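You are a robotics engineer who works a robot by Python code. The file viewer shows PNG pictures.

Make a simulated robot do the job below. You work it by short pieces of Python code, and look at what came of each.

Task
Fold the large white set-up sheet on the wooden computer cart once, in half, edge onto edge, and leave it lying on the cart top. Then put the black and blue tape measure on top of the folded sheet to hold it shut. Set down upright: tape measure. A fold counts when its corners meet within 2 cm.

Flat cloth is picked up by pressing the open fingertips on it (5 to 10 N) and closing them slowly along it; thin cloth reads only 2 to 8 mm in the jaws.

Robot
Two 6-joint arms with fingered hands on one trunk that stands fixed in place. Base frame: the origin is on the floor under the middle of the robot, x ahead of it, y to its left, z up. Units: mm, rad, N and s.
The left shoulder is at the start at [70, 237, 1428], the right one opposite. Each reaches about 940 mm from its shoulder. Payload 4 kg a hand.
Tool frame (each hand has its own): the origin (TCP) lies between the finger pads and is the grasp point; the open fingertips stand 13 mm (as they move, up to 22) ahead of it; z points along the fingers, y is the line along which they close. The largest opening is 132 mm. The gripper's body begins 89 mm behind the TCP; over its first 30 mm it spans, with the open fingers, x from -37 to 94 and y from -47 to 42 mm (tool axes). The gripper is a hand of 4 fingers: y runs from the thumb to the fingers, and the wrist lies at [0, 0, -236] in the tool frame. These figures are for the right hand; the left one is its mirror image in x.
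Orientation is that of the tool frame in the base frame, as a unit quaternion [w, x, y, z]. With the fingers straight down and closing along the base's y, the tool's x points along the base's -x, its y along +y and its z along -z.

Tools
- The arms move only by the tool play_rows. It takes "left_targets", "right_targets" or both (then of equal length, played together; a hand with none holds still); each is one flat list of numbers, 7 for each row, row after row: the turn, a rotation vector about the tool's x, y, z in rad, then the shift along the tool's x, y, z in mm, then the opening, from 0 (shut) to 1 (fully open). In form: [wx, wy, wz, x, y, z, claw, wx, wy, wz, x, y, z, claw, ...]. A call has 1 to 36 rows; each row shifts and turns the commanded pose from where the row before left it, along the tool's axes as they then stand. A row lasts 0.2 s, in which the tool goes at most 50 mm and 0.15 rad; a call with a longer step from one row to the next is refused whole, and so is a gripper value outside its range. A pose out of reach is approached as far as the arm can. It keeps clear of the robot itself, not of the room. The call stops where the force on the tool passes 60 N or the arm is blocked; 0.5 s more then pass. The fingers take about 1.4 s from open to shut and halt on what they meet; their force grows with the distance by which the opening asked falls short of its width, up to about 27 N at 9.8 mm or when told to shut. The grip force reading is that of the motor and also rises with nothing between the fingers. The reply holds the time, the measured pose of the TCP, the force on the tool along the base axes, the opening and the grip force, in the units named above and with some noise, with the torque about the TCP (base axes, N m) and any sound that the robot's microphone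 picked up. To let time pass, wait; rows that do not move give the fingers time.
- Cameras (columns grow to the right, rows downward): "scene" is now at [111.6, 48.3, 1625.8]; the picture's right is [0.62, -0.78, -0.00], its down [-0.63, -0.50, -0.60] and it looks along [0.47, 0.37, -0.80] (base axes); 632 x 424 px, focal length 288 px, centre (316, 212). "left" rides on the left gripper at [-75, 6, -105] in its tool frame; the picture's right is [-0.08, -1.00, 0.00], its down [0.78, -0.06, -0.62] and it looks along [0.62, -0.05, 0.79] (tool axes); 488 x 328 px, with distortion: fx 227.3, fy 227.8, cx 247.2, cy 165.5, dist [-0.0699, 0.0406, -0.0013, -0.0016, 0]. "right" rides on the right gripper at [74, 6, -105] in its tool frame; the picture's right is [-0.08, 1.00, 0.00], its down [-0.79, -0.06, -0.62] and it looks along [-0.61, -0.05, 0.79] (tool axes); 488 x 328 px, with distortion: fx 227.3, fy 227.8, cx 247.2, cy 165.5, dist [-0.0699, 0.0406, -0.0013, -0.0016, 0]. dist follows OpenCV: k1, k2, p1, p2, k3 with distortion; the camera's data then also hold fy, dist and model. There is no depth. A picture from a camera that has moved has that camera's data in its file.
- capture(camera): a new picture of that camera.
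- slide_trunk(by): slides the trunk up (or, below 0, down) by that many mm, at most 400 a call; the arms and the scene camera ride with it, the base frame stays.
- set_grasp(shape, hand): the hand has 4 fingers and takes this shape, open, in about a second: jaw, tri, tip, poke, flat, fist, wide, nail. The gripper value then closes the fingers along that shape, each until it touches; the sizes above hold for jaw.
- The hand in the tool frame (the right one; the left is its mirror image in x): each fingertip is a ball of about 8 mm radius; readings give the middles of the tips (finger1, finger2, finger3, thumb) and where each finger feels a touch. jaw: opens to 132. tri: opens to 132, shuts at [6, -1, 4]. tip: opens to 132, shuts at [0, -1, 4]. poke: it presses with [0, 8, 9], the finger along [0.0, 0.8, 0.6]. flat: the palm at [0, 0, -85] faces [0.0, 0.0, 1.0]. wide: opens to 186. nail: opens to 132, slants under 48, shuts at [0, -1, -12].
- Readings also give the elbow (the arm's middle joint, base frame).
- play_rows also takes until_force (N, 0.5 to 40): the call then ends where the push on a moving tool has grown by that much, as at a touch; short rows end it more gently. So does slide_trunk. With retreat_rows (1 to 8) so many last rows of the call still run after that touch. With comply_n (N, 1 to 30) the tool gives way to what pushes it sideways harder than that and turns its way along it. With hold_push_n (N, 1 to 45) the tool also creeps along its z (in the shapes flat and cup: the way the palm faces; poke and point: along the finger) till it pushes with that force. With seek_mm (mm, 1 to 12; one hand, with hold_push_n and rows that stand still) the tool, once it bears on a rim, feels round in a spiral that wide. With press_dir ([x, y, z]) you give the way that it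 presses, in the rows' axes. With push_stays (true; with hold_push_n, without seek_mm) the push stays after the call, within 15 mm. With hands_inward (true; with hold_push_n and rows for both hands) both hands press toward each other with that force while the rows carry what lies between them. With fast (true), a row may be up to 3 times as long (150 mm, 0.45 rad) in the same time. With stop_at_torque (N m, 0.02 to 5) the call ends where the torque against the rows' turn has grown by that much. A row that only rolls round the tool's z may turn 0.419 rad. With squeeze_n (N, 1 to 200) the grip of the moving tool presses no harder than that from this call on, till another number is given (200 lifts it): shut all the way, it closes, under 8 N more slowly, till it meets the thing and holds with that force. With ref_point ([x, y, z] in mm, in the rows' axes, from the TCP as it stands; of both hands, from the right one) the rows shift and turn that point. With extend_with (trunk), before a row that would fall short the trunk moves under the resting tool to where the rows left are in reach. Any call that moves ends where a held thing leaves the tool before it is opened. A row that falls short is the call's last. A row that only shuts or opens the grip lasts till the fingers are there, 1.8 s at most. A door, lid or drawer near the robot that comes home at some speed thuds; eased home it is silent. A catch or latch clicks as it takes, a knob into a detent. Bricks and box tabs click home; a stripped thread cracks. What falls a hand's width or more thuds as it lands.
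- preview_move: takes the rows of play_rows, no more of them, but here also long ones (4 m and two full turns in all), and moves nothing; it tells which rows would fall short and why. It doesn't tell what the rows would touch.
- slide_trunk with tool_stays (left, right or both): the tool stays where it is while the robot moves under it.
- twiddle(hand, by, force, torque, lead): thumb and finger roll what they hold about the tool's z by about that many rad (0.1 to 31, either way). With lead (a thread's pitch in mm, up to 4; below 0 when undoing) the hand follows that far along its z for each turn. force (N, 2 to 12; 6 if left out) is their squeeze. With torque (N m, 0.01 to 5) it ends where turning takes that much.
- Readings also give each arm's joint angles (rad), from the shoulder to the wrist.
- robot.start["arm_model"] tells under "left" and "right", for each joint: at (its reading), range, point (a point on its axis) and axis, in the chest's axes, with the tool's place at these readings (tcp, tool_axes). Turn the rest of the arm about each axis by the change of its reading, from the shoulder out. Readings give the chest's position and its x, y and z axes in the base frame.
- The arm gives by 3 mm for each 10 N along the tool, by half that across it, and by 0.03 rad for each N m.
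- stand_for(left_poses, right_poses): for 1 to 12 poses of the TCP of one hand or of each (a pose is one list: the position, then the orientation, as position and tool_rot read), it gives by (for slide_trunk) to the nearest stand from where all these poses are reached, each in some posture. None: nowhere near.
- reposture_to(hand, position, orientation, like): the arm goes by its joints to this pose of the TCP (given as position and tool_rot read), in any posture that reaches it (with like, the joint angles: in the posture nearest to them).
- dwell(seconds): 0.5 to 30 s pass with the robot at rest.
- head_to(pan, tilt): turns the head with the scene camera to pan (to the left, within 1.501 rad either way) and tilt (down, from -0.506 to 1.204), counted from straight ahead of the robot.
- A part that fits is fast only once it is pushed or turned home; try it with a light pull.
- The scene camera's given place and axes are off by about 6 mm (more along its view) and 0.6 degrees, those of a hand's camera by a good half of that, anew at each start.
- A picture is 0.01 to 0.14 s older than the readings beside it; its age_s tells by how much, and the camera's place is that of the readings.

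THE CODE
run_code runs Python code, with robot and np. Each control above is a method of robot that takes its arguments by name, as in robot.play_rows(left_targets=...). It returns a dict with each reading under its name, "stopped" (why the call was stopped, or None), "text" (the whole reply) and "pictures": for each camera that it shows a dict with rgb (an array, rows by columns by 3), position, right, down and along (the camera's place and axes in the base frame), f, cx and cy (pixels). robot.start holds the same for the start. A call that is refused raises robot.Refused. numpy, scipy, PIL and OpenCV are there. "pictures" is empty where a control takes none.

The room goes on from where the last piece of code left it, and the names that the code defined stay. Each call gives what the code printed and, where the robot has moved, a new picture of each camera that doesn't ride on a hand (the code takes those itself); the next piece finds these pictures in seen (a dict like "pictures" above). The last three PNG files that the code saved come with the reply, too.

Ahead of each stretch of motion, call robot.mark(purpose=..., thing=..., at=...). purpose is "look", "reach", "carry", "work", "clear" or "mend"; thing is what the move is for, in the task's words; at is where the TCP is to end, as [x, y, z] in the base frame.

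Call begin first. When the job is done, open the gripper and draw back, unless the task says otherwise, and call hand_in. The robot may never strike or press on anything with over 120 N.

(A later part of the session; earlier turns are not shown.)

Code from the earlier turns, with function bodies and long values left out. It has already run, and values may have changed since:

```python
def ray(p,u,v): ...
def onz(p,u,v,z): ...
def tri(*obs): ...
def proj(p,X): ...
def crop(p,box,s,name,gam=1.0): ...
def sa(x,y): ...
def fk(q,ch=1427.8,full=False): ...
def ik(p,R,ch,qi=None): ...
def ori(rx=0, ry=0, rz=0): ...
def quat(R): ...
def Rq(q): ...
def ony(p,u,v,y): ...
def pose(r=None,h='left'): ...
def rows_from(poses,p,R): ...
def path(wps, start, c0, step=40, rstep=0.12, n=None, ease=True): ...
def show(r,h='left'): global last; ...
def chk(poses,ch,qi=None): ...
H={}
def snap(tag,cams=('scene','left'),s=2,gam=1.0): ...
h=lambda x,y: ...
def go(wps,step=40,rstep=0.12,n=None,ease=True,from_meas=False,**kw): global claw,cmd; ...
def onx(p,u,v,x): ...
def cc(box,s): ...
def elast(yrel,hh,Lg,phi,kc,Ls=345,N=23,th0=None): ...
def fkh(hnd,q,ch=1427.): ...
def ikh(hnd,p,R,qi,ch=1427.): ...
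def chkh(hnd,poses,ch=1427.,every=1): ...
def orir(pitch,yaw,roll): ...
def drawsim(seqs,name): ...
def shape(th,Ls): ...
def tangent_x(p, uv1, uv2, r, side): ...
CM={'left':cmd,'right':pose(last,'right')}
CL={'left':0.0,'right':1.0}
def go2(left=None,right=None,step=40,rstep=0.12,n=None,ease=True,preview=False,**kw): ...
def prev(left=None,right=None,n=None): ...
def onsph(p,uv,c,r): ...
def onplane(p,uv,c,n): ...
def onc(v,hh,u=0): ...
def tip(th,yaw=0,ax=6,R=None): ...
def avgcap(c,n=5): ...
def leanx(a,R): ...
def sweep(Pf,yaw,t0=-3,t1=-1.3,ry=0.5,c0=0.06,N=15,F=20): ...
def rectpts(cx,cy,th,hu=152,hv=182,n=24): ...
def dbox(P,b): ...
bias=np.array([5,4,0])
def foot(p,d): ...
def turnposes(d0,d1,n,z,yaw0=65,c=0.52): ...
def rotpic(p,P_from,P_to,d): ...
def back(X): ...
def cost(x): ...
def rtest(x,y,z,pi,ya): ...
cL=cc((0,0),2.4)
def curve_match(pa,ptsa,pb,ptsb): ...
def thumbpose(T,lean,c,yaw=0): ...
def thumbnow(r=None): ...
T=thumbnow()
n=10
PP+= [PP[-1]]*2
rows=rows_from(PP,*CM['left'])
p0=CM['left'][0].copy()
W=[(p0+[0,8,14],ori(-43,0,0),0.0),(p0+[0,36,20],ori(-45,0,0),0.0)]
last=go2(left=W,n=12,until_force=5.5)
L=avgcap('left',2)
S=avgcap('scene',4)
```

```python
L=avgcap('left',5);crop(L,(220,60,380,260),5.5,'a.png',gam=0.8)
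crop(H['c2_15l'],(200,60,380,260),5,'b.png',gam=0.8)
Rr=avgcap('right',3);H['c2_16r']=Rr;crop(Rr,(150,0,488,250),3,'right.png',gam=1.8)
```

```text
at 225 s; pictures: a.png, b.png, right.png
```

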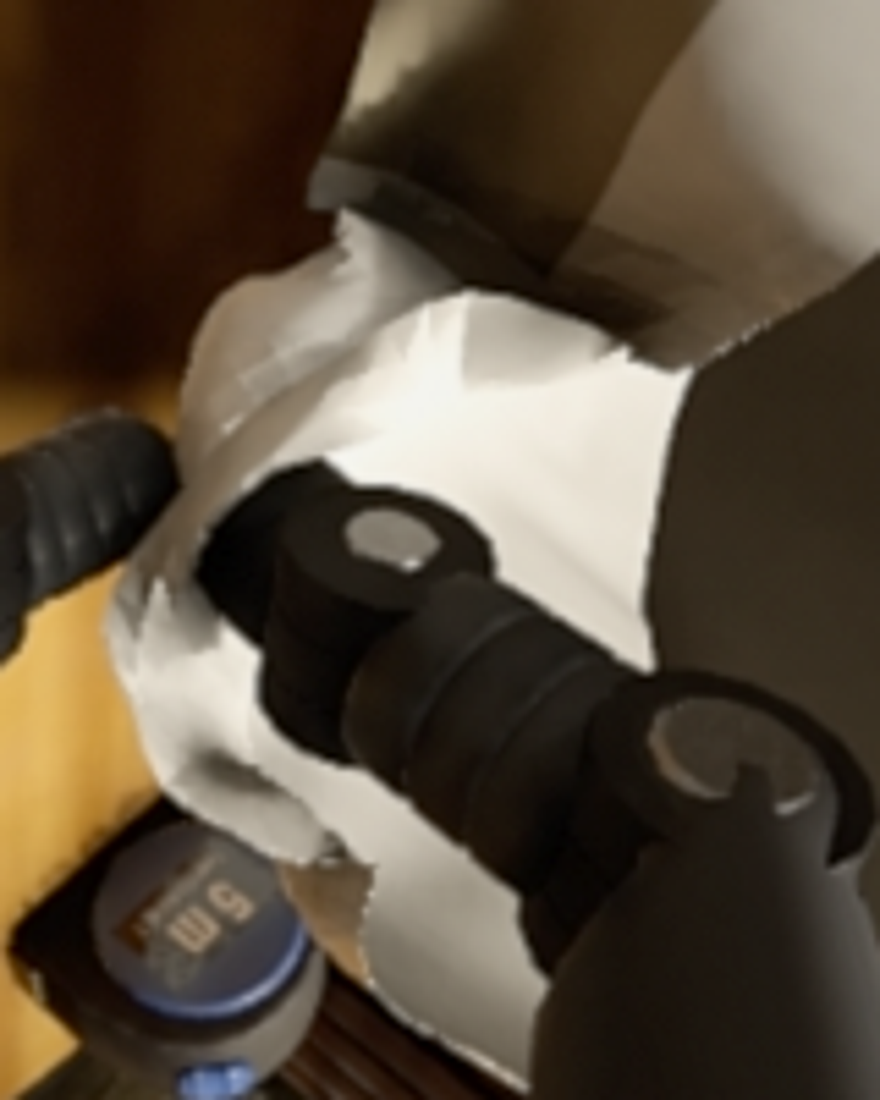

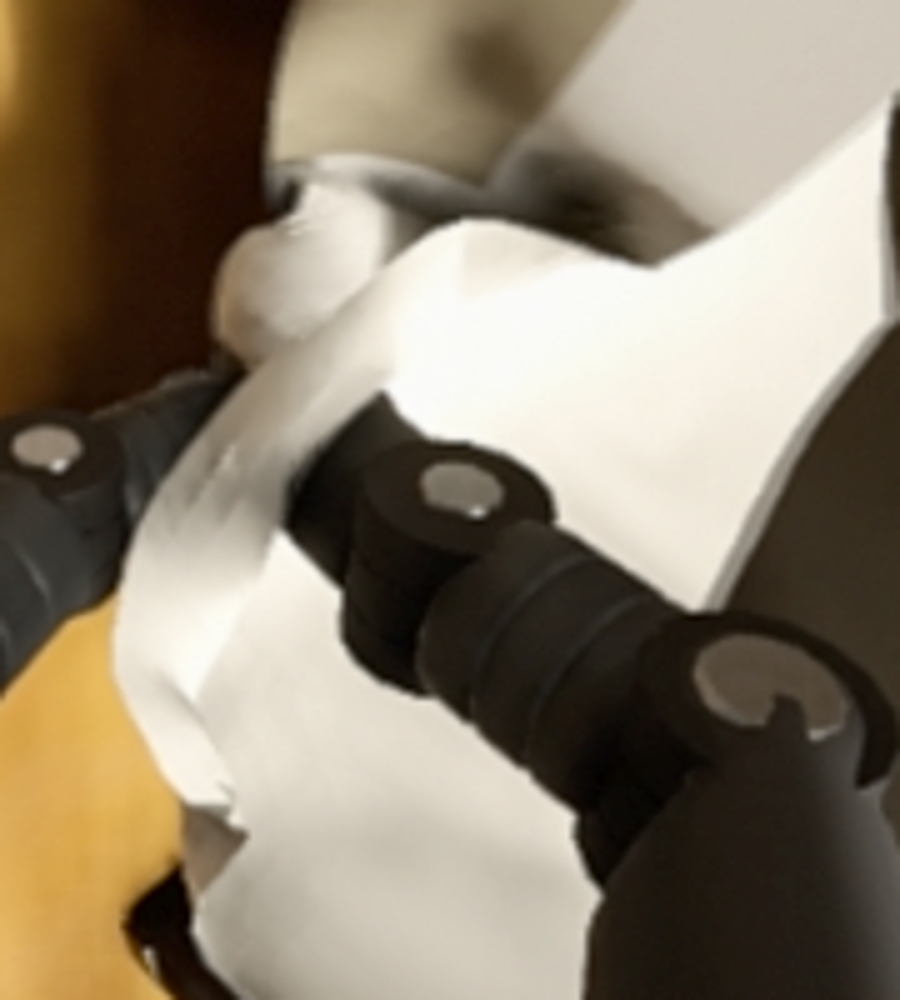

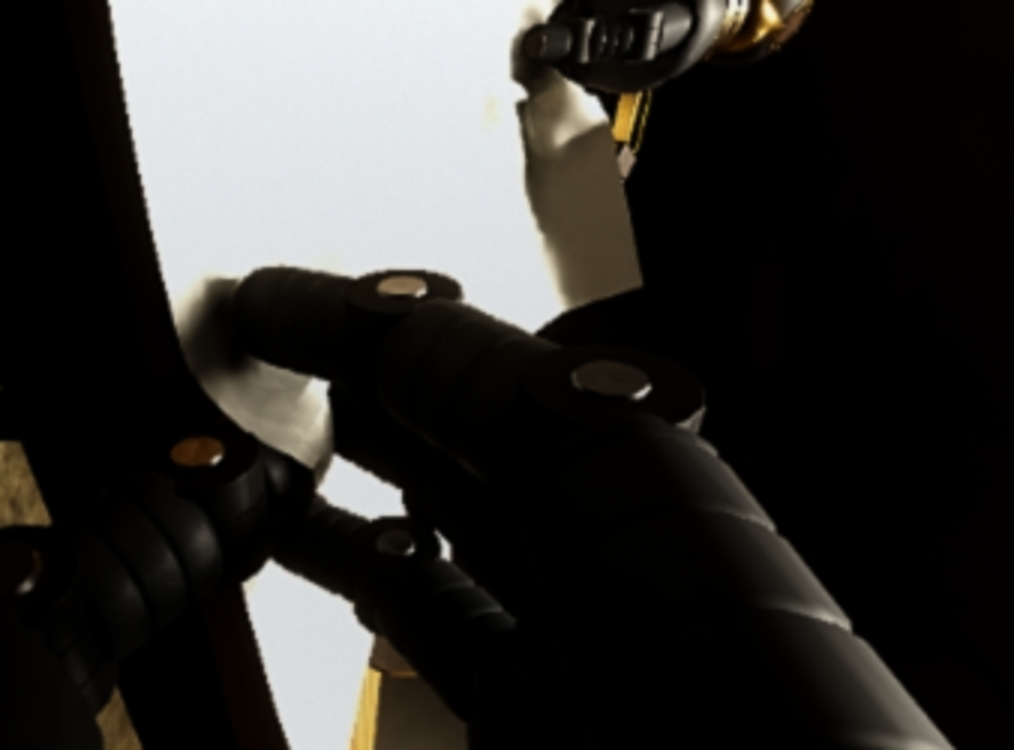

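```python
CM['left']=pose(last,'left');p0=CM['left'][0].copy()
W=[(np.array([538,472,982.]),ori(-20,0,0),0.0),(np.array([540,462,958.]),ori(15,0,0),0.0),thumbpose((540,445,950),30,0.25),thumbpose((545,405,955),42,0.6),thumbpose((558,385,955),48,0.8)]
print(prev(left=W))
robot.mark(purpose='mend',thing='set-up sheet',at=list(W[-1][0].round(0)))
last=go2(left=W[:2],step=25,rstep=0.13)
last=go2(left=W[2:],step=16,rstep=0.09)
show(last,'right');print(thumbnow())
L=avgcap('left',3);H['c2_17l']=L;crop(L,(0,0,488,328),2.4,'left.png',gam=1.0)
S=avgcap('scene',4);H['c2_17s']=S;crop(S,(255,130,445,310),5,'b.png',gam=2.0)
Rr=avgcap('right',3);H['c2_17r']=Rr;crop(Rr,(150,0,488,250),3,'right.png',gam=1.8)
```

```text
12 rows: every row is in reach
t 227.9 stopped None
  position [540.3, 462.6, 959.4]
  tool_rot [-0.001, -0.003, 0.991, 0.131]
  wrist_force [-0.2, 0.4, 0.2]
  wrist_torque [0.01, -0.01, 0.04]
  finger_gap 0.0
  grip_force 14.2
  fingertips [[-23.2, 77.3, 3.1], [-0.1, 4.4, 6.8], [23.5, 87.0, -0.1], [-0.4, -9.3, 3.2]]
  joint angles [0.323, 0.414, 0.0, 1.511, 0.134, -1.824, 1.482]
  chest [1.0, -0.2, 1426.5]
  > left joints allow a turn about the tool's z of: [4.363, -1.396]
t 230.4 stopped None
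  position [558.4, 424.2, 1006.1]
  tool_rot [0.003, -0.004, 0.914, 0.405]
  wrist_force [0.6, -0.3, 0.3]
  wrist_torque [-0.01, -0.02, 0.0]
  finger_gap 91.1
  grip_force 0.1
  fingertips [[-22.7, 103.5, -13.3], [0.3, 55.4, 5.0], [22.8, 103.3, -11.8], [-0.2, -55.9, 3.4]]
  joint angles [0.346, 0.03, 0.0, 1.506, -0.822, -1.754, 1.367]
  chest [0.6, -0.3, 1426.5]
  > left joints allow a turn about the tool's z of: [4.363, -1.571]
t 230.4 stopped None
  position [561.9, 110.8, 925.6]
  tool_rot [-0.001, 0.001, 0.765, 0.644]
  wrist_force [0.0, 0.7, 0.8]
  wrist_torque [-0.01, -0.02, 0.04]
  finger_gap 0.1
  grip_force 6.6
  fingertips [[23.0, -2.4, 3.2], [-0.1, 9.4, 9.4], [-22.7, -3.3, 4.3], [-0.6, -4.9, 2.7]]
  joint angles [0.494, -0.178, 0.0, 0.653, 1.304, -1.361, -1.957]
  chest [0.6, -0.3, 1426.5]
  > left joints allow a turn about the tool's z of: [4.363, -1.571]
[559.15 389.17 962.41]
at 231 s; pictures: scene, left.png, b.png, right.png
```

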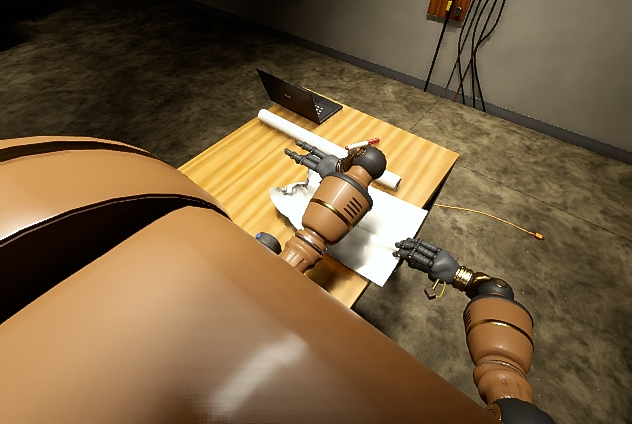

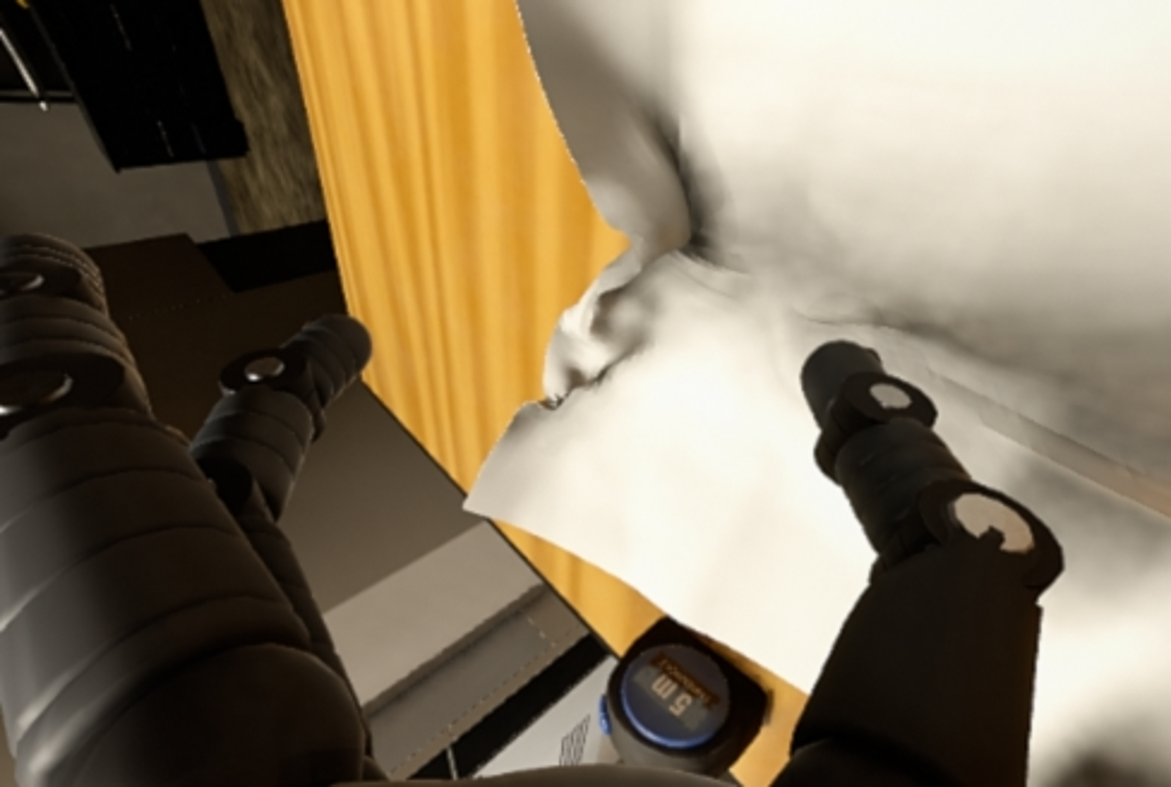

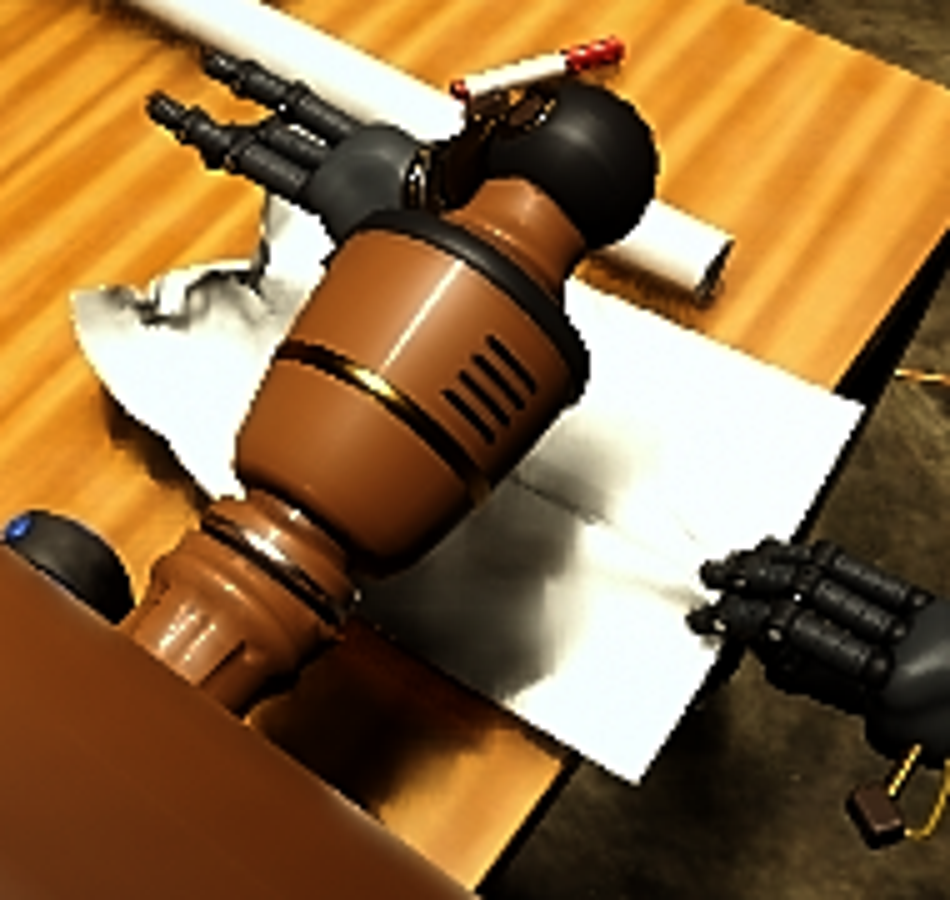

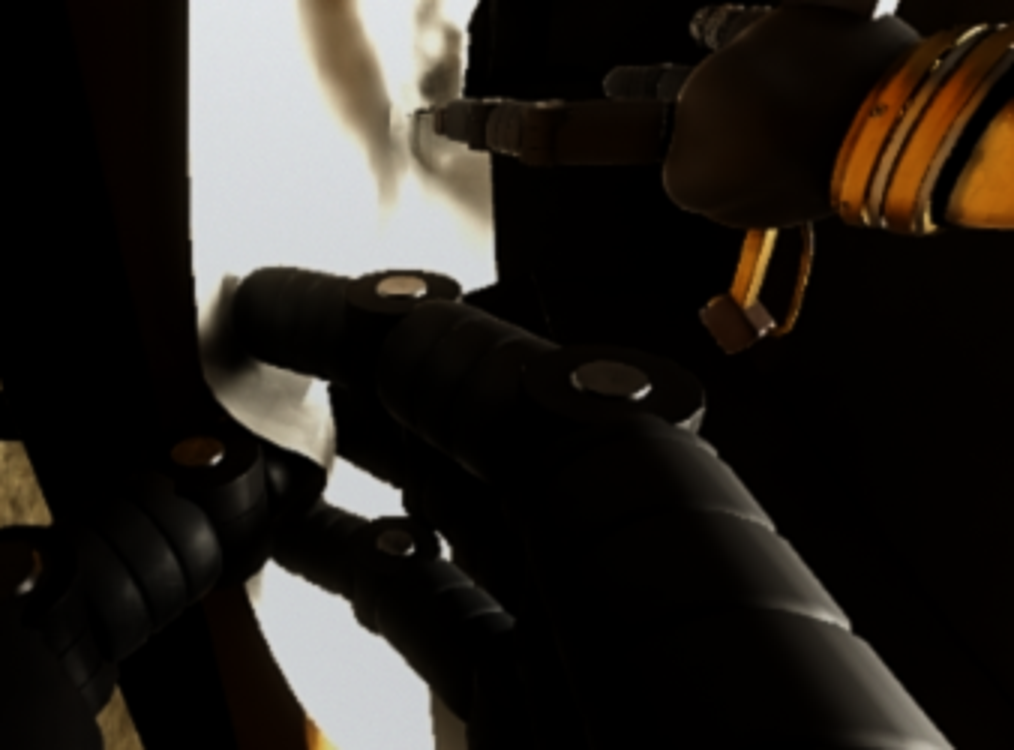

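```python
L=avgcap('left',5);H['c2_17l']=L;crop(L,(170,0,350,230),4.5,'a.png',gam=1.2)
S=avgcap('scene',6);H['c2_17s']=S;Sb=dict(S);Sb['position']=np.array(S['position'])-bias
crop(S,(260,155,330,225),13,'b.png',gam=2.5)
cb=cc((255,130),5);cr_=cc((150,0),3)
print('near corner',tri((L,*cL(463,510)),(Sb,*cb(72,293))))
print('2nd tuck',tri((L,*cL(550,405)),(Sb,*cb(152,322))))
print('tuck',tri((L,*cL(635,245)),(Sb,*cb(258,270))))
print('tuck root',tri((L,*cL(695,248)),(Sb,*cb(262,292))))
print('far corner R',ray(Rr,*cr_(497,283)), [ony(Rr,*cr_(497,283),y).round(0) for y in (480,500,520)])
curve_match(L,[cL(518,0),cL(545,100),cL(580,180),cL(605,225)],Rr,[cr_(487,120),cr_(492,200),cr_(497,283)])
for p in [(865,407),(640,783)]: print([onz(Sb,*cb(*p),z).round(0) for z in (920,940,960)])
```

```text
near corner (array([ 453.62,  490.19, 1010.05]), [np.float64(1.633578363169131), np.float64(1.6335783631691707)])
2nd tuck (array([495.35, 476.16, 967.47]), [np.float64(6.151679348017044), np.float64(6.151679348017055)])
tuck (array([569.97, 453.02, 961.29]), [np.float64(2.759646988585066), np.float64(2.759646988585027)])
tuck root (array([568.14, 447.27, 943.06]), [np.float64(0.28592886391558003), np.float64(0.28592886391540306)])
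far corner R (array([488. ,   9.1, 950.2]), array([0.36, 0.93, 0.09])) [array([669., 480., 997.]), array([677., 500., 999.]), array([ 684.,  520., 1001.])]
[628. 476. 991.] 0.1 19
[608. 470. 987.] 0.3 13
[591. 458. 985.] 0.1 9
[583. 448. 983.] 0.3 7
[array([741., 109., 920.]), array([723., 107., 940.]), array([705., 105., 960.])]
[array([443.,  93., 920.]), array([434.,  92., 940.]), array([424.,  90., 960.])]
at 231 s; pictures: a.png, b.png
```

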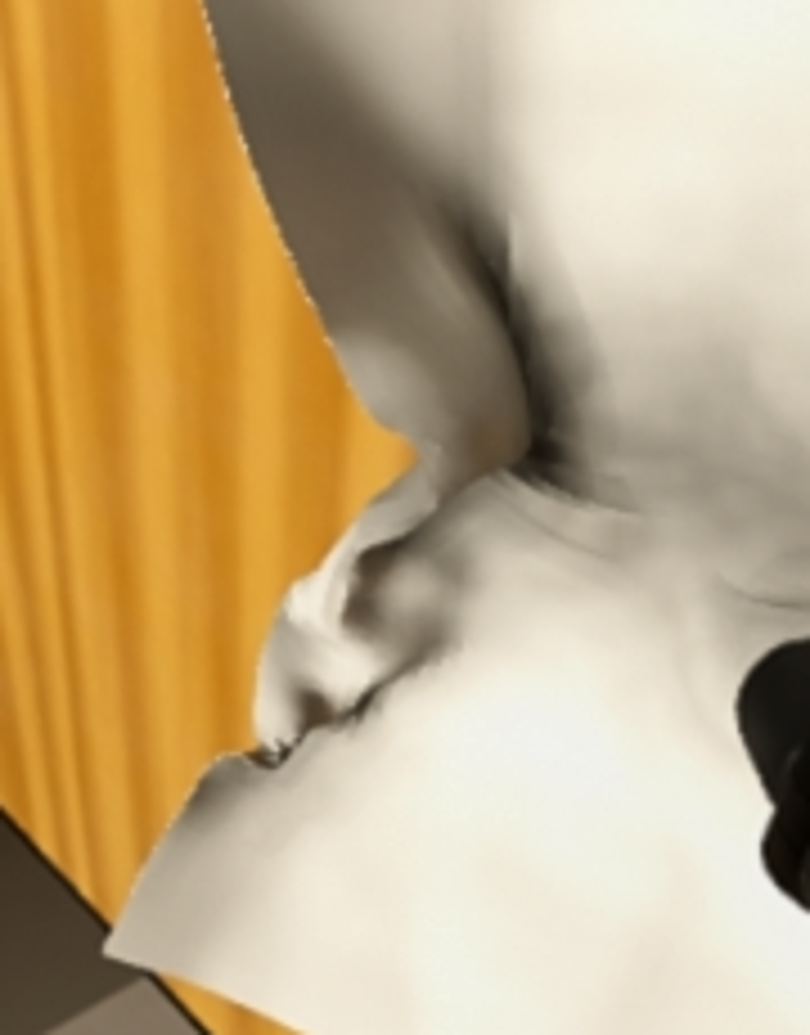

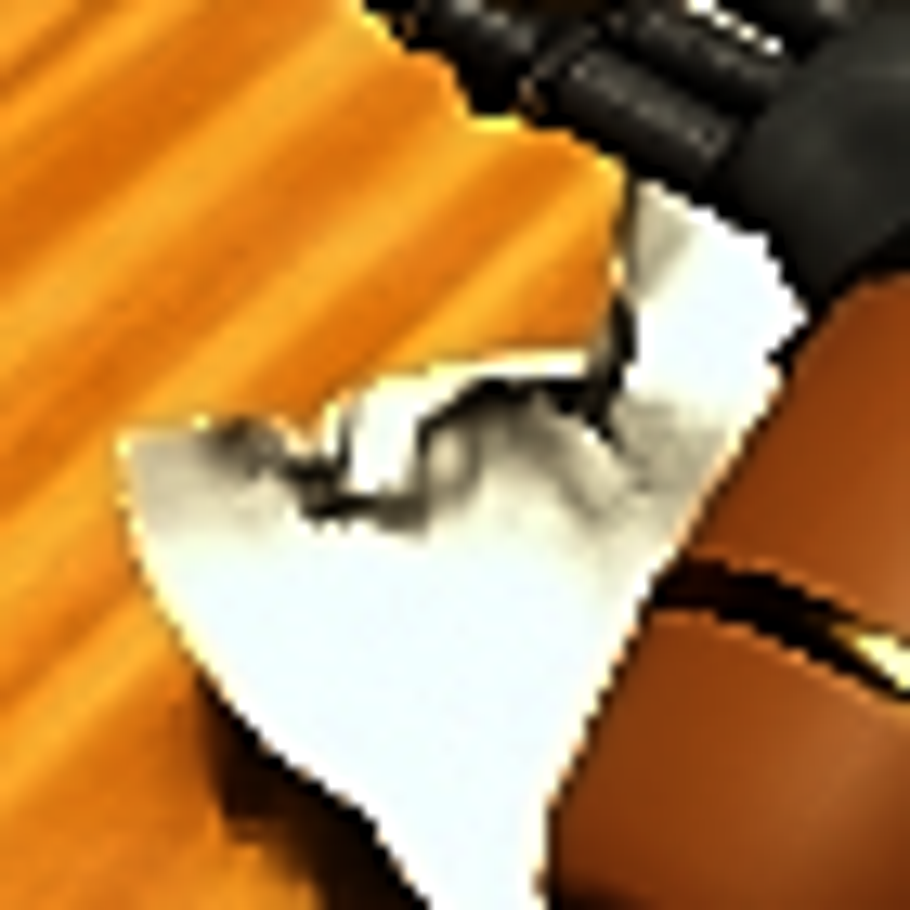

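```python
for pt in [(560,320),(600,275),(545,385)]: print([onz(L,*cL(*pt),z).round(0) for z in (950,965,980)])
robot.mark(purpose='mend',thing='set-up sheet',at=[571,455,956])
last=robot.set_grasp(shape='jaw',hand='left');CL['left']=1.0;CM['left']=pose(last,'left')
W=[(np.array([567,448,1002.]),ori(28,0,0),0.75),(np.array([571,456,975.]),ori(12,0,0),0.58),(np.array([571,455,958.]),ori(8,0,0),0.5)]
print(prev(left=W))
last=go2(left=W,step=16,rstep=0.11)
L=avgcap('left',3);H['c2_18l']=L;crop(L,(0,0,488,328),2.4,'left.png',gam=1.0)
S=avgcap('scene',4);H['c2_18s']=S;crop(S,(255,130,445,310),5,'b.png',gam=2.0)
Rr=avgcap('right',3);H['c2_18r']=Rr;crop(Rr,(200,0,400,130),5,'right.png',gam=1.8)
```

```text
[array([518., 502., 950.]), array([531., 485., 965.]), array([544., 468., 980.])]
[array([547., 481., 950.]), array([557., 466., 965.]), array([567., 452., 980.])]
[array([479., 510., 950.]), array([497., 492., 965.]), array([515., 474., 980.])]
6 rows: every row is in reach
t 233.8 stopped None
  position [570.7, 454.4, 957.0]
  tool_rot [-0.001, 0.003, 0.998, 0.069]
  wrist_force [-0.9, -0.6, 0.4]
  wrist_torque [0.0, 0.04, 0.01]
  finger_gap 70.7
  grip_force 0.5
  fingertips [[-22.7, 41.0, 4.9], [0.2, 42.1, 4.4], [22.8, 40.9, 4.9], [0.6, -46.3, 4.6]]
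  joint angles [0.426, 0.415, 0.0, 1.361, 0.246, -1.792, 1.449]
  chest [0.7, -0.2, 1426.5]
  > left joints allow a turn about the tool's z of: [4.363, -1.571]
at 234 s; pictures: scene, left.png, b.png, right.png
```

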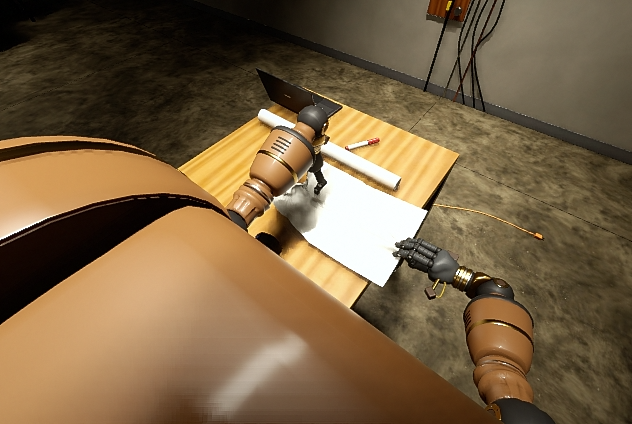

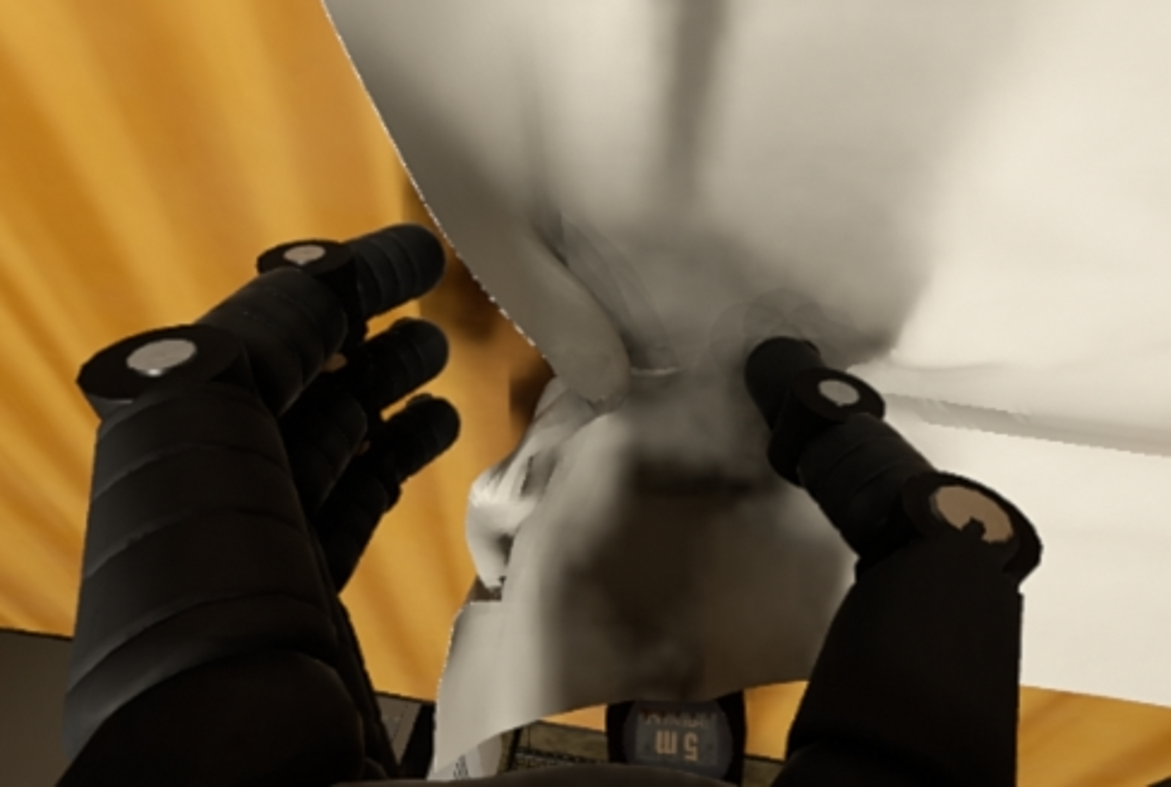

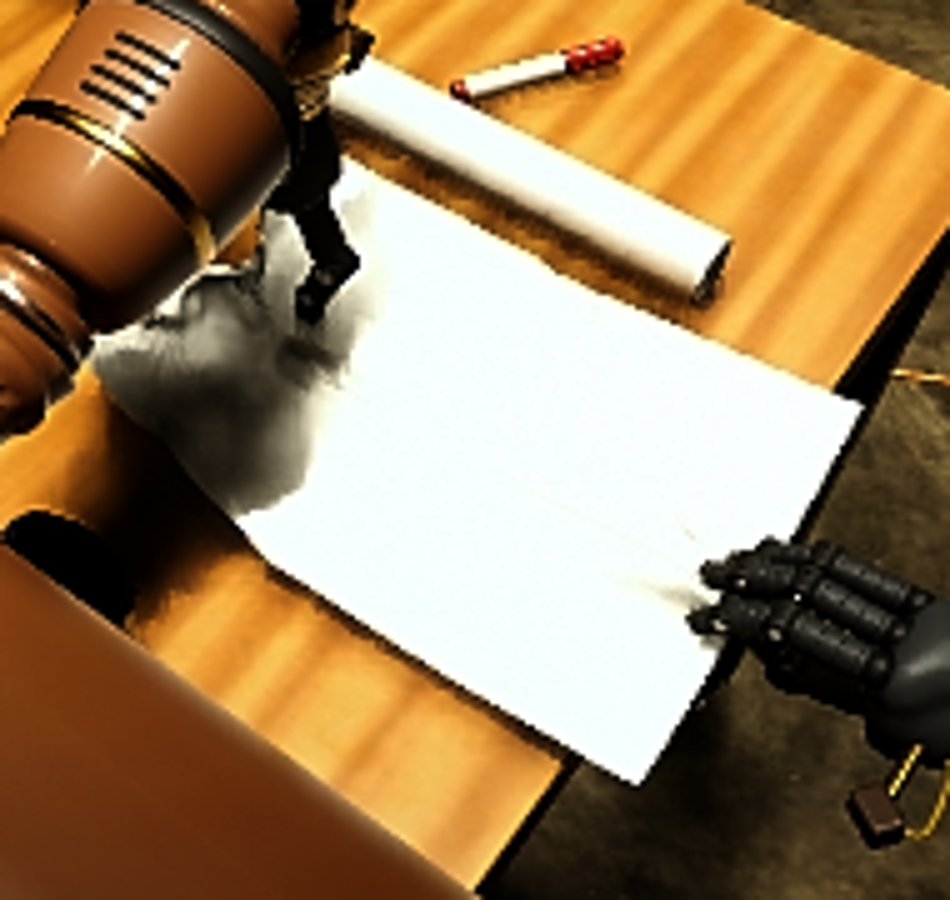

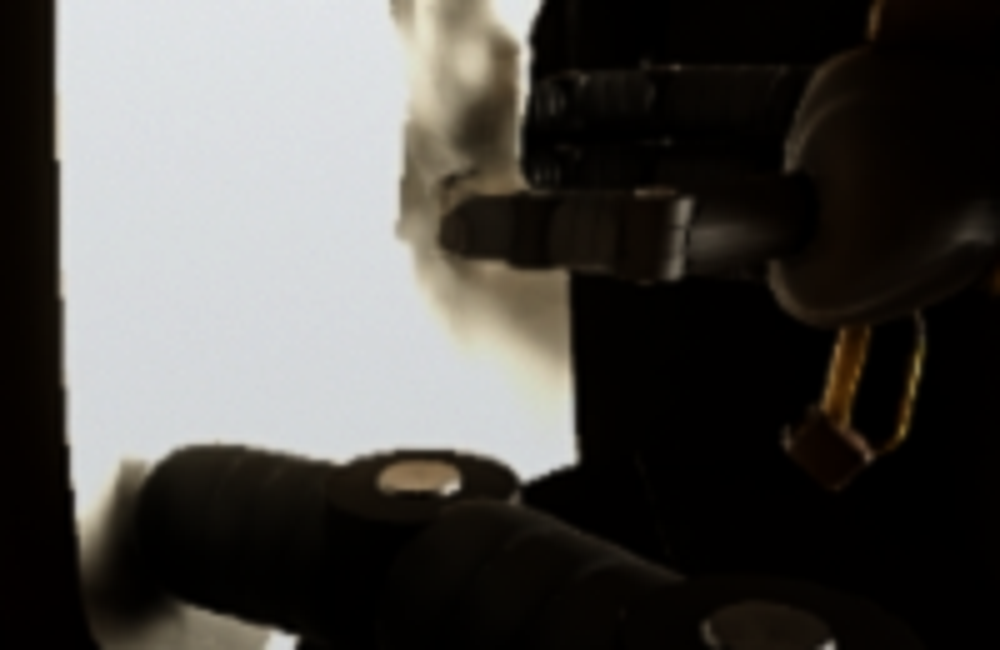

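```python
W=[(np.array([570,460,957.]),ori(0,0,0),0.0)]
last=go2(left=W,n=5,squeeze_n=12)
last=robot.play_rows(left_targets=[0,0,0,0,0,0,0.0]*4);show(last)
L=robot.capture(camera='left')['pictures']['left'];crop(L,(0,0,488,328),2.0,'a.png',gam=1.0)
W=[(np.array([571,470,972.]),ori(-25,0,0),0.0),(np.array([572,486,975.]),ori(-50,0,0),0.0),(np.array([572,500,972.]),ori(-66,0,0),0.0)]
print(prev(left=W))
```

```text
t 235.3 stopped None
  position [570.6, 458.4, 955.0]
  tool_rot [0.001, 0.003, 1.0, -0.001]
  wrist_force [-0.4, -0.3, 0.4]
  wrist_torque [0.0, -0.02, 0.01]
  finger_gap 9.9
  grip_force 0.0
  fingertips [[-23.5, 15.3, 4.3], [0.5, 13.0, 6.0], [23.0, 15.2, 5.6], [-0.6, -15.7, 4.2]]
  joint angles [0.438, 0.483, 0.0, 1.304, 0.447, -1.768, 1.44]
  chest [0.8, -0.1, 1426.5]
  > left joints allow a turn about the tool's z of: [4.363, -1.571]
t 237.0 stopped None
  position [570.5, 458.3, 954.7]
  tool_rot [0.001, 0.002, 1.0, -0.001]
  wrist_force [0.0, 0.3, 0.2]
  wrist_torque [0.02, 0.02, -0.02]
  finger_gap 0.0
  grip_force 12.4
  fingertips [[-23.7, -0.9, 3.5], [-0.6, 8.3, 6.7], [23.3, -0.6, 3.6], [-0.4, -8.6, 4.4]]
  joint angles [0.436, 0.485, 0.0, 1.306, 0.449, -1.766, 1.443]
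  chest [1.2, -0.1, 1426.5]
  > left joints allow a turn about the tool's z of: [4.363, -1.571]
9 rows: left hand would fall short: row 7, 8, 9 (row 7: the arm is stretched; short by 5.0 mm and 0.122 rad; no clear posture reaches the last pose from here; with extend_with the robot looks for a place from which the rows are in reach)
at 237 s; pictures: scene, a.png
```

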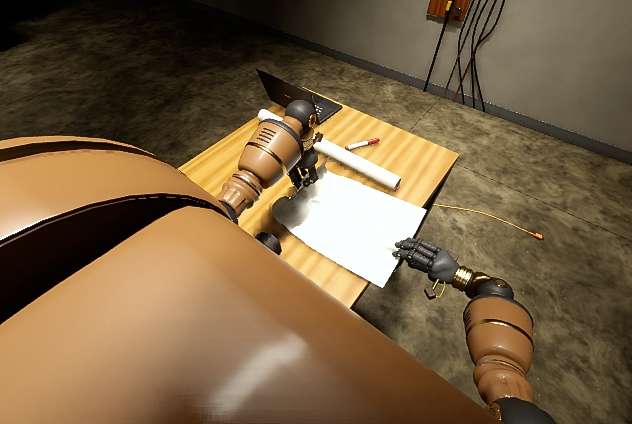

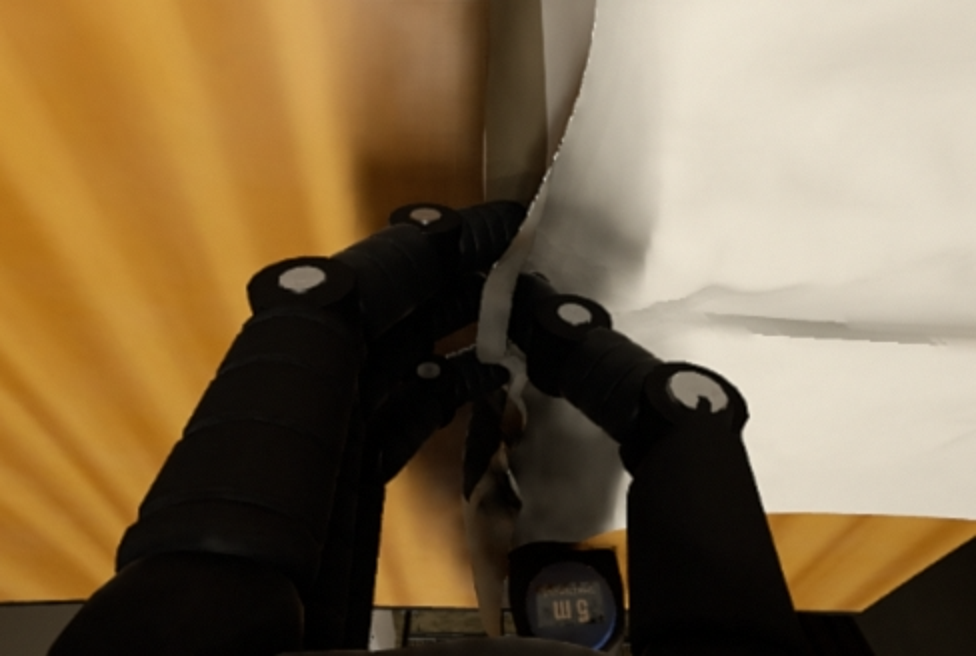

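```python
for L_,x_ in ((-58,555),(-55,560),(-52,565),(-60,548)):
    W=[(np.array([568,468,970.]),ori(-22,0,0),0.0),(np.array([x_+3,484,972.]),ori(-44,0,0),0.0),(np.array([x_,502,965.]),ori(L_,0,0),0.0)]
    print(L_,x_,prev(left=W))
```

```text
-58 555 8 rows: left hand would fall short: row 7, 8 (row 7: the arm is stretched; short by 7.0 mm and 0.105 rad; the last pose is in reach with the trunk moved by -300.0 mm; with extend_with the robot looks for a place from which the rows are in reach)
-55 560 7 rows: left hand would fall short: row 6, 7 (row 6: the arm is stretched; short by 4.0 mm and 0.052 rad; the last pose is in reach with the trunk moved by -300.0 mm; with extend_with the robot looks for a place from which the rows are in reach)
-52 565 7 rows: left hand would fall short: row 7 (row 7: the arm is stretched; short by 18.0 mm and 0.122 rad; the last pose is in reach with the trunk moved by -100.0 mm; with extend_with the robot looks for a place from which the rows are in reach)
-60 548 8 rows: left hand would fall short: row 7, 8 (row 7: the arm is stretched; short by 7.0 mm and 0.105 rad; the last pose is in reach with the trunk moved by -300.0 mm; with extend_with the robot looks for a place from which the rows are in reach)
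at 237 s; pictures: scene
```

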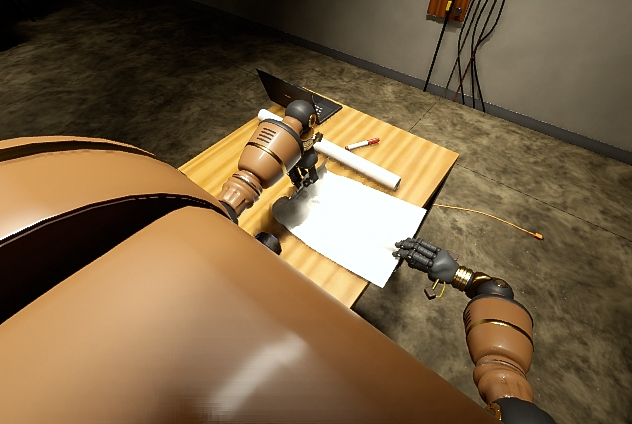

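```python
W=[(np.array([568,467,968.]),ori(-22,0,0),0.0),(np.array([562,480,966.]),ori(-40,0,0),0.0),(np.array([558,500,958.]),ori(-44,0,0),0.0)]
t=prev(left=W);print(t)
if 'every row' in t:
    robot.mark(purpose='mend',thing='set-up sheet',at=[558,500,958])
    last=go2(left=W,n=14,until_force=5)
    show(last,'right')
    L=avgcap('left',2);H['c2_19l']=L;crop(L,(0,0,488,328),2.4,'left.png',gam=1.0)
    S=avgcap('scene',4);H['c2_19s']=S;crop(S,(255,130,445,310),5,'b.png',gam=2.0)
    Rr=avgcap('right',3);H['c2_19r']=Rr;crop(Rr,(150,0,488,250),3,'right.png',gam=1.8)
```

```text
6 rows: left hand would fall short: row 6 (row 6: the arm is stretched; short by 9.0 mm and 0.035 rad; the last pose is in reach with the trunk moved by -50.0 mm; with extend_with the robot looks for a place from which the rows are in reach)
at 237 s; pictures: scene
```

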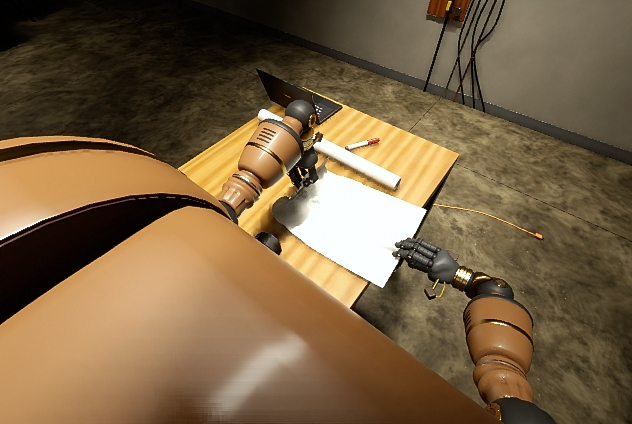

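```python
W=[(np.array([568,467,970.]),ori(-22,0,0),0.0),(np.array([561,478,978.]),ori(-39,0,0),0.0),(np.array([555,496,980.]),ori(-41,0,0),0.0)]
t=prev(left=W);print(t)
if 'every row' in t:
    robot.mark(purpose='mend',thing='set-up sheet',at=[555,496,980])
    last=go2(left=W,n=14,until_force=5)
    show(last,'right')
    L=avgcap('left',2);H['c2_19l']=L;crop(L,(0,0,488,328),2.4,'left.png',gam=1.0)
    S=avgcap('scene',4);H['c2_19s']=S;crop(S,(255,130,445,310),5,'b.png',gam=2.0)
    Rr=avgcap('right',3);H['c2_19r']=Rr;crop(Rr,(150,0,488,250),3,'right.png',gam=1.8)
```

```text
6 rows: every row is in reach
t 241.1 stopped stopped in row 14 (left hand): the force on the tool changed by as much as was asked; the commanded pose now lies on the row's line, as far along as the tool got
  position [557.6, 488.1, 976.9]
  tool_rot [-0.001, -0.001, 0.937, -0.35]
  wrist_force [0.4, -1.5, -0.2]
  wrist_torque [-0.02, -0.02, 0.02]
  finger_gap 0.0
  grip_force 11.7
  fingertips [[-22.7, -2.0, 3.2], [-0.6, 8.3, 6.7], [22.7, -1.6, 3.3], [0.5, -7.6, 3.6]]
  joint angles [0.716, 0.66, 0.0, 0.567, 1.098, -1.799, 1.047]
  chest [-1.4, -0.9, 1427.6]
  > left joints allow a turn about the tool's z of: [4.014, -1.92]
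  > stopped in row 14 (left hand): the force on the tool changed by as much as was asked; the commanded pose now lies on the row's line, as far along as the tool got
t 241.1 stopped stopped in row 14 (left hand): the force on the tool changed by as much as was asked; the commanded pose now lies on the row's line, as far along as the tool got
  position [561.5, 112.6, 926.9]
  tool_rot [-0.001, 0.001, 0.765, 0.644]
  wrist_force [0.8, 1.8, 0.3]
  wrist_torque [-0.01, -0.03, 0.05]
  finger_gap 0.1
  grip_force 7.1
  fingertips [[23.0, -2.4, 3.2], [-0.6, 10.3, 8.6], [-22.7, -3.3, 4.3], [-0.6, -4.9, 2.7]]
  joint angles [0.496, -0.182, 0.0, 0.651, 1.3, -1.36, -1.958]
  chest [-1.4, -0.9, 1427.6]
  > left joints allow a turn about the tool's z of: [4.014, -1.92]
  > stopped in row 14 (left hand): the force on the tool changed by as much as was asked; the commanded pose now lies on the row's line, as far along as the tool got
at 242 s; pictures: scene, left.png, b.png, right.png
```

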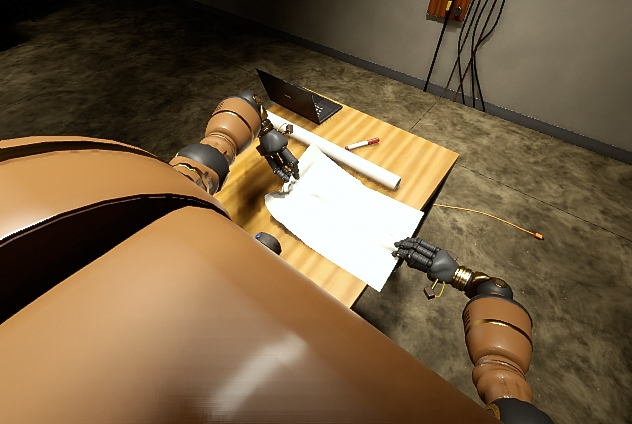

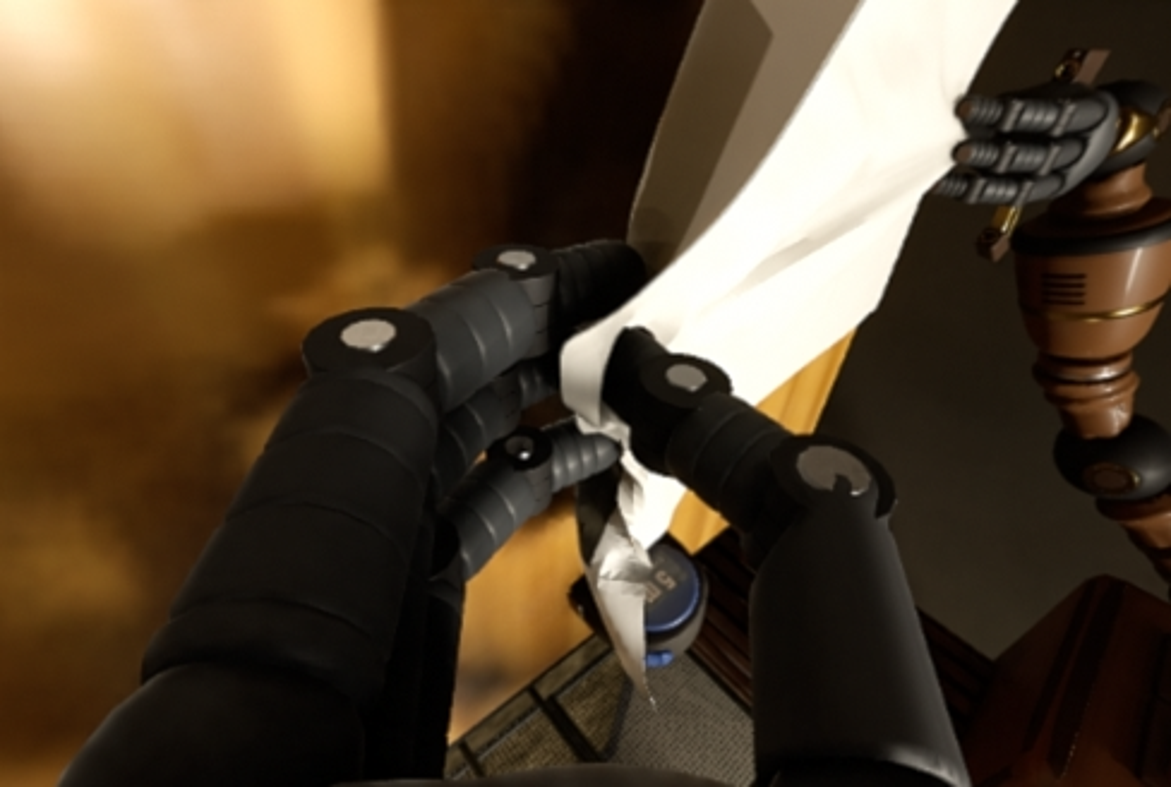

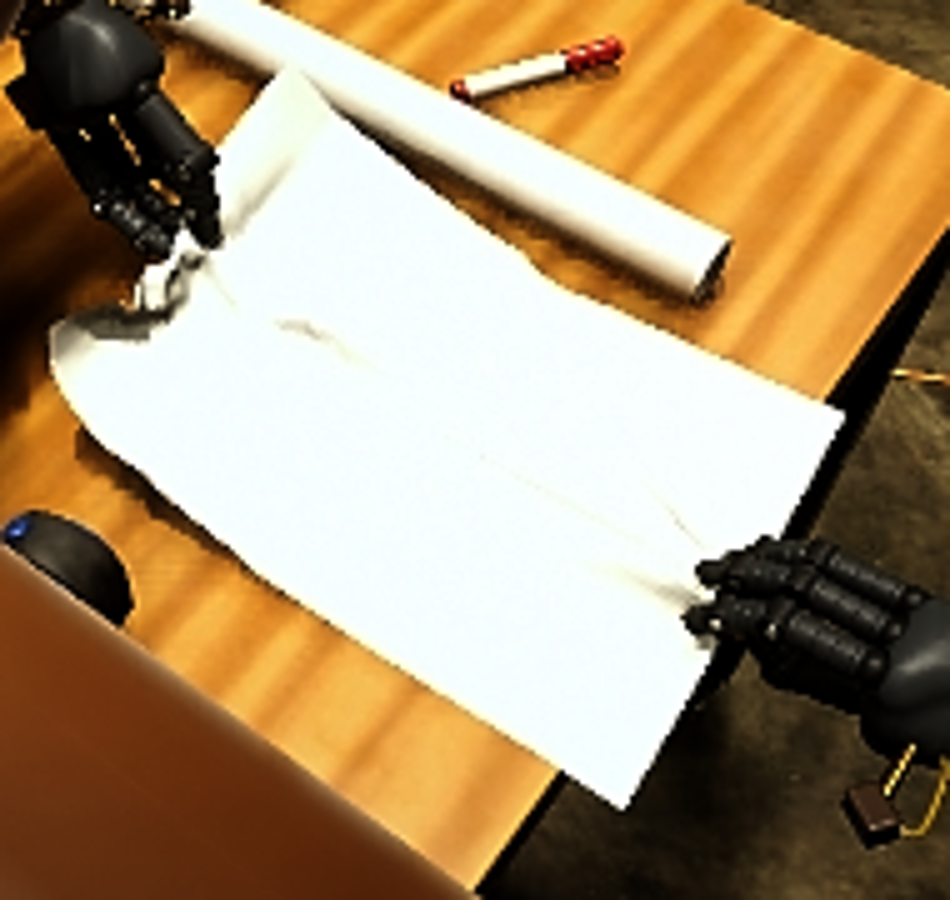

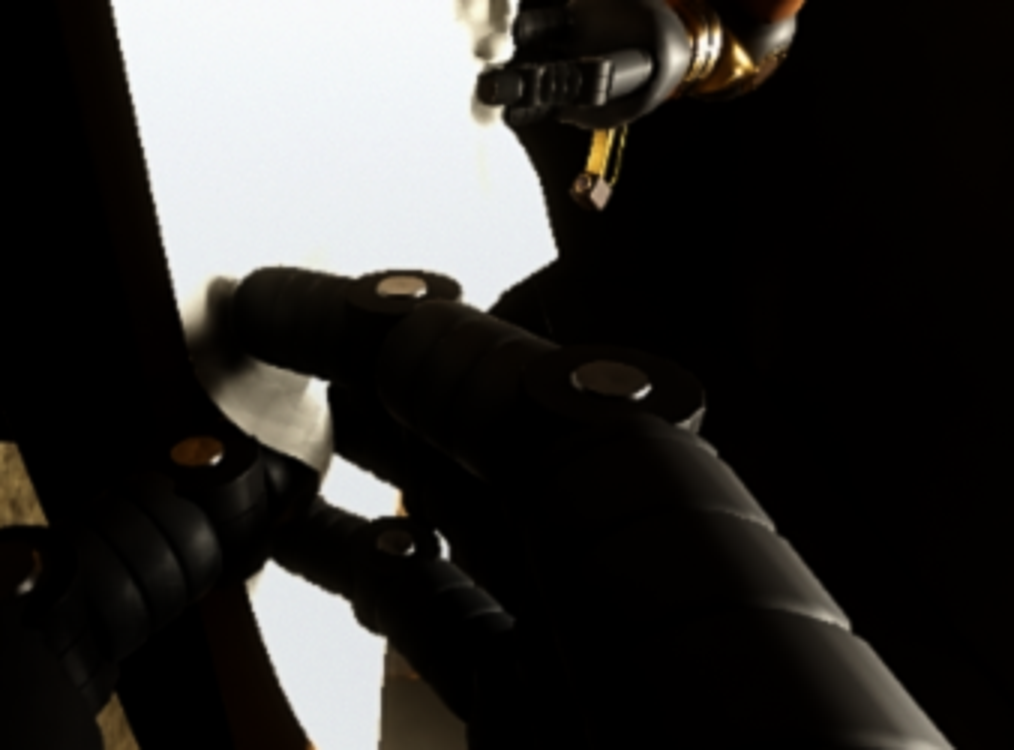

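```python
Sb=dict(S);Sb['position']=np.array(S['position'])-bias
an=tri((L,*cL(652,705)),(Sb,*cb(52,325)));af=tri((Rr,*cr_(558,260)),(Sb,*cb(290,68)))
print(an,af,np.linalg.norm(an[0]-af[0]))
for p in [(845,413),(625,810)]: print([onz(Sb,*cb(*p),z).round(0) for z in (920,940,960)])
L=avgcap('left',6);crop(L,(200,120,320,310),5.5,'a.png',gam=0.9)
S=avgcap('scene',8);crop(S,(258,160,318,220),15,'b.png',gam=2.0)
```

```text
(array([ 429.9 ,  480.63, 1012.28]), [np.float64(1.4514043673742336), np.float64(1.4514043673743497)]) (array([ 657.55,  495.35, 1038.67]), [np.float64(1.2114372758174539), np.float64(1.2114372758175938)]) 229.64466639091668
[array([729., 116., 920.]), array([712., 114., 940.]), array([694., 112., 960.])]
[array([426.,  92., 920.]), array([417.,  90., 940.]), array([408.,  89., 960.])]
at 242 s; pictures: a.png, b.png
```

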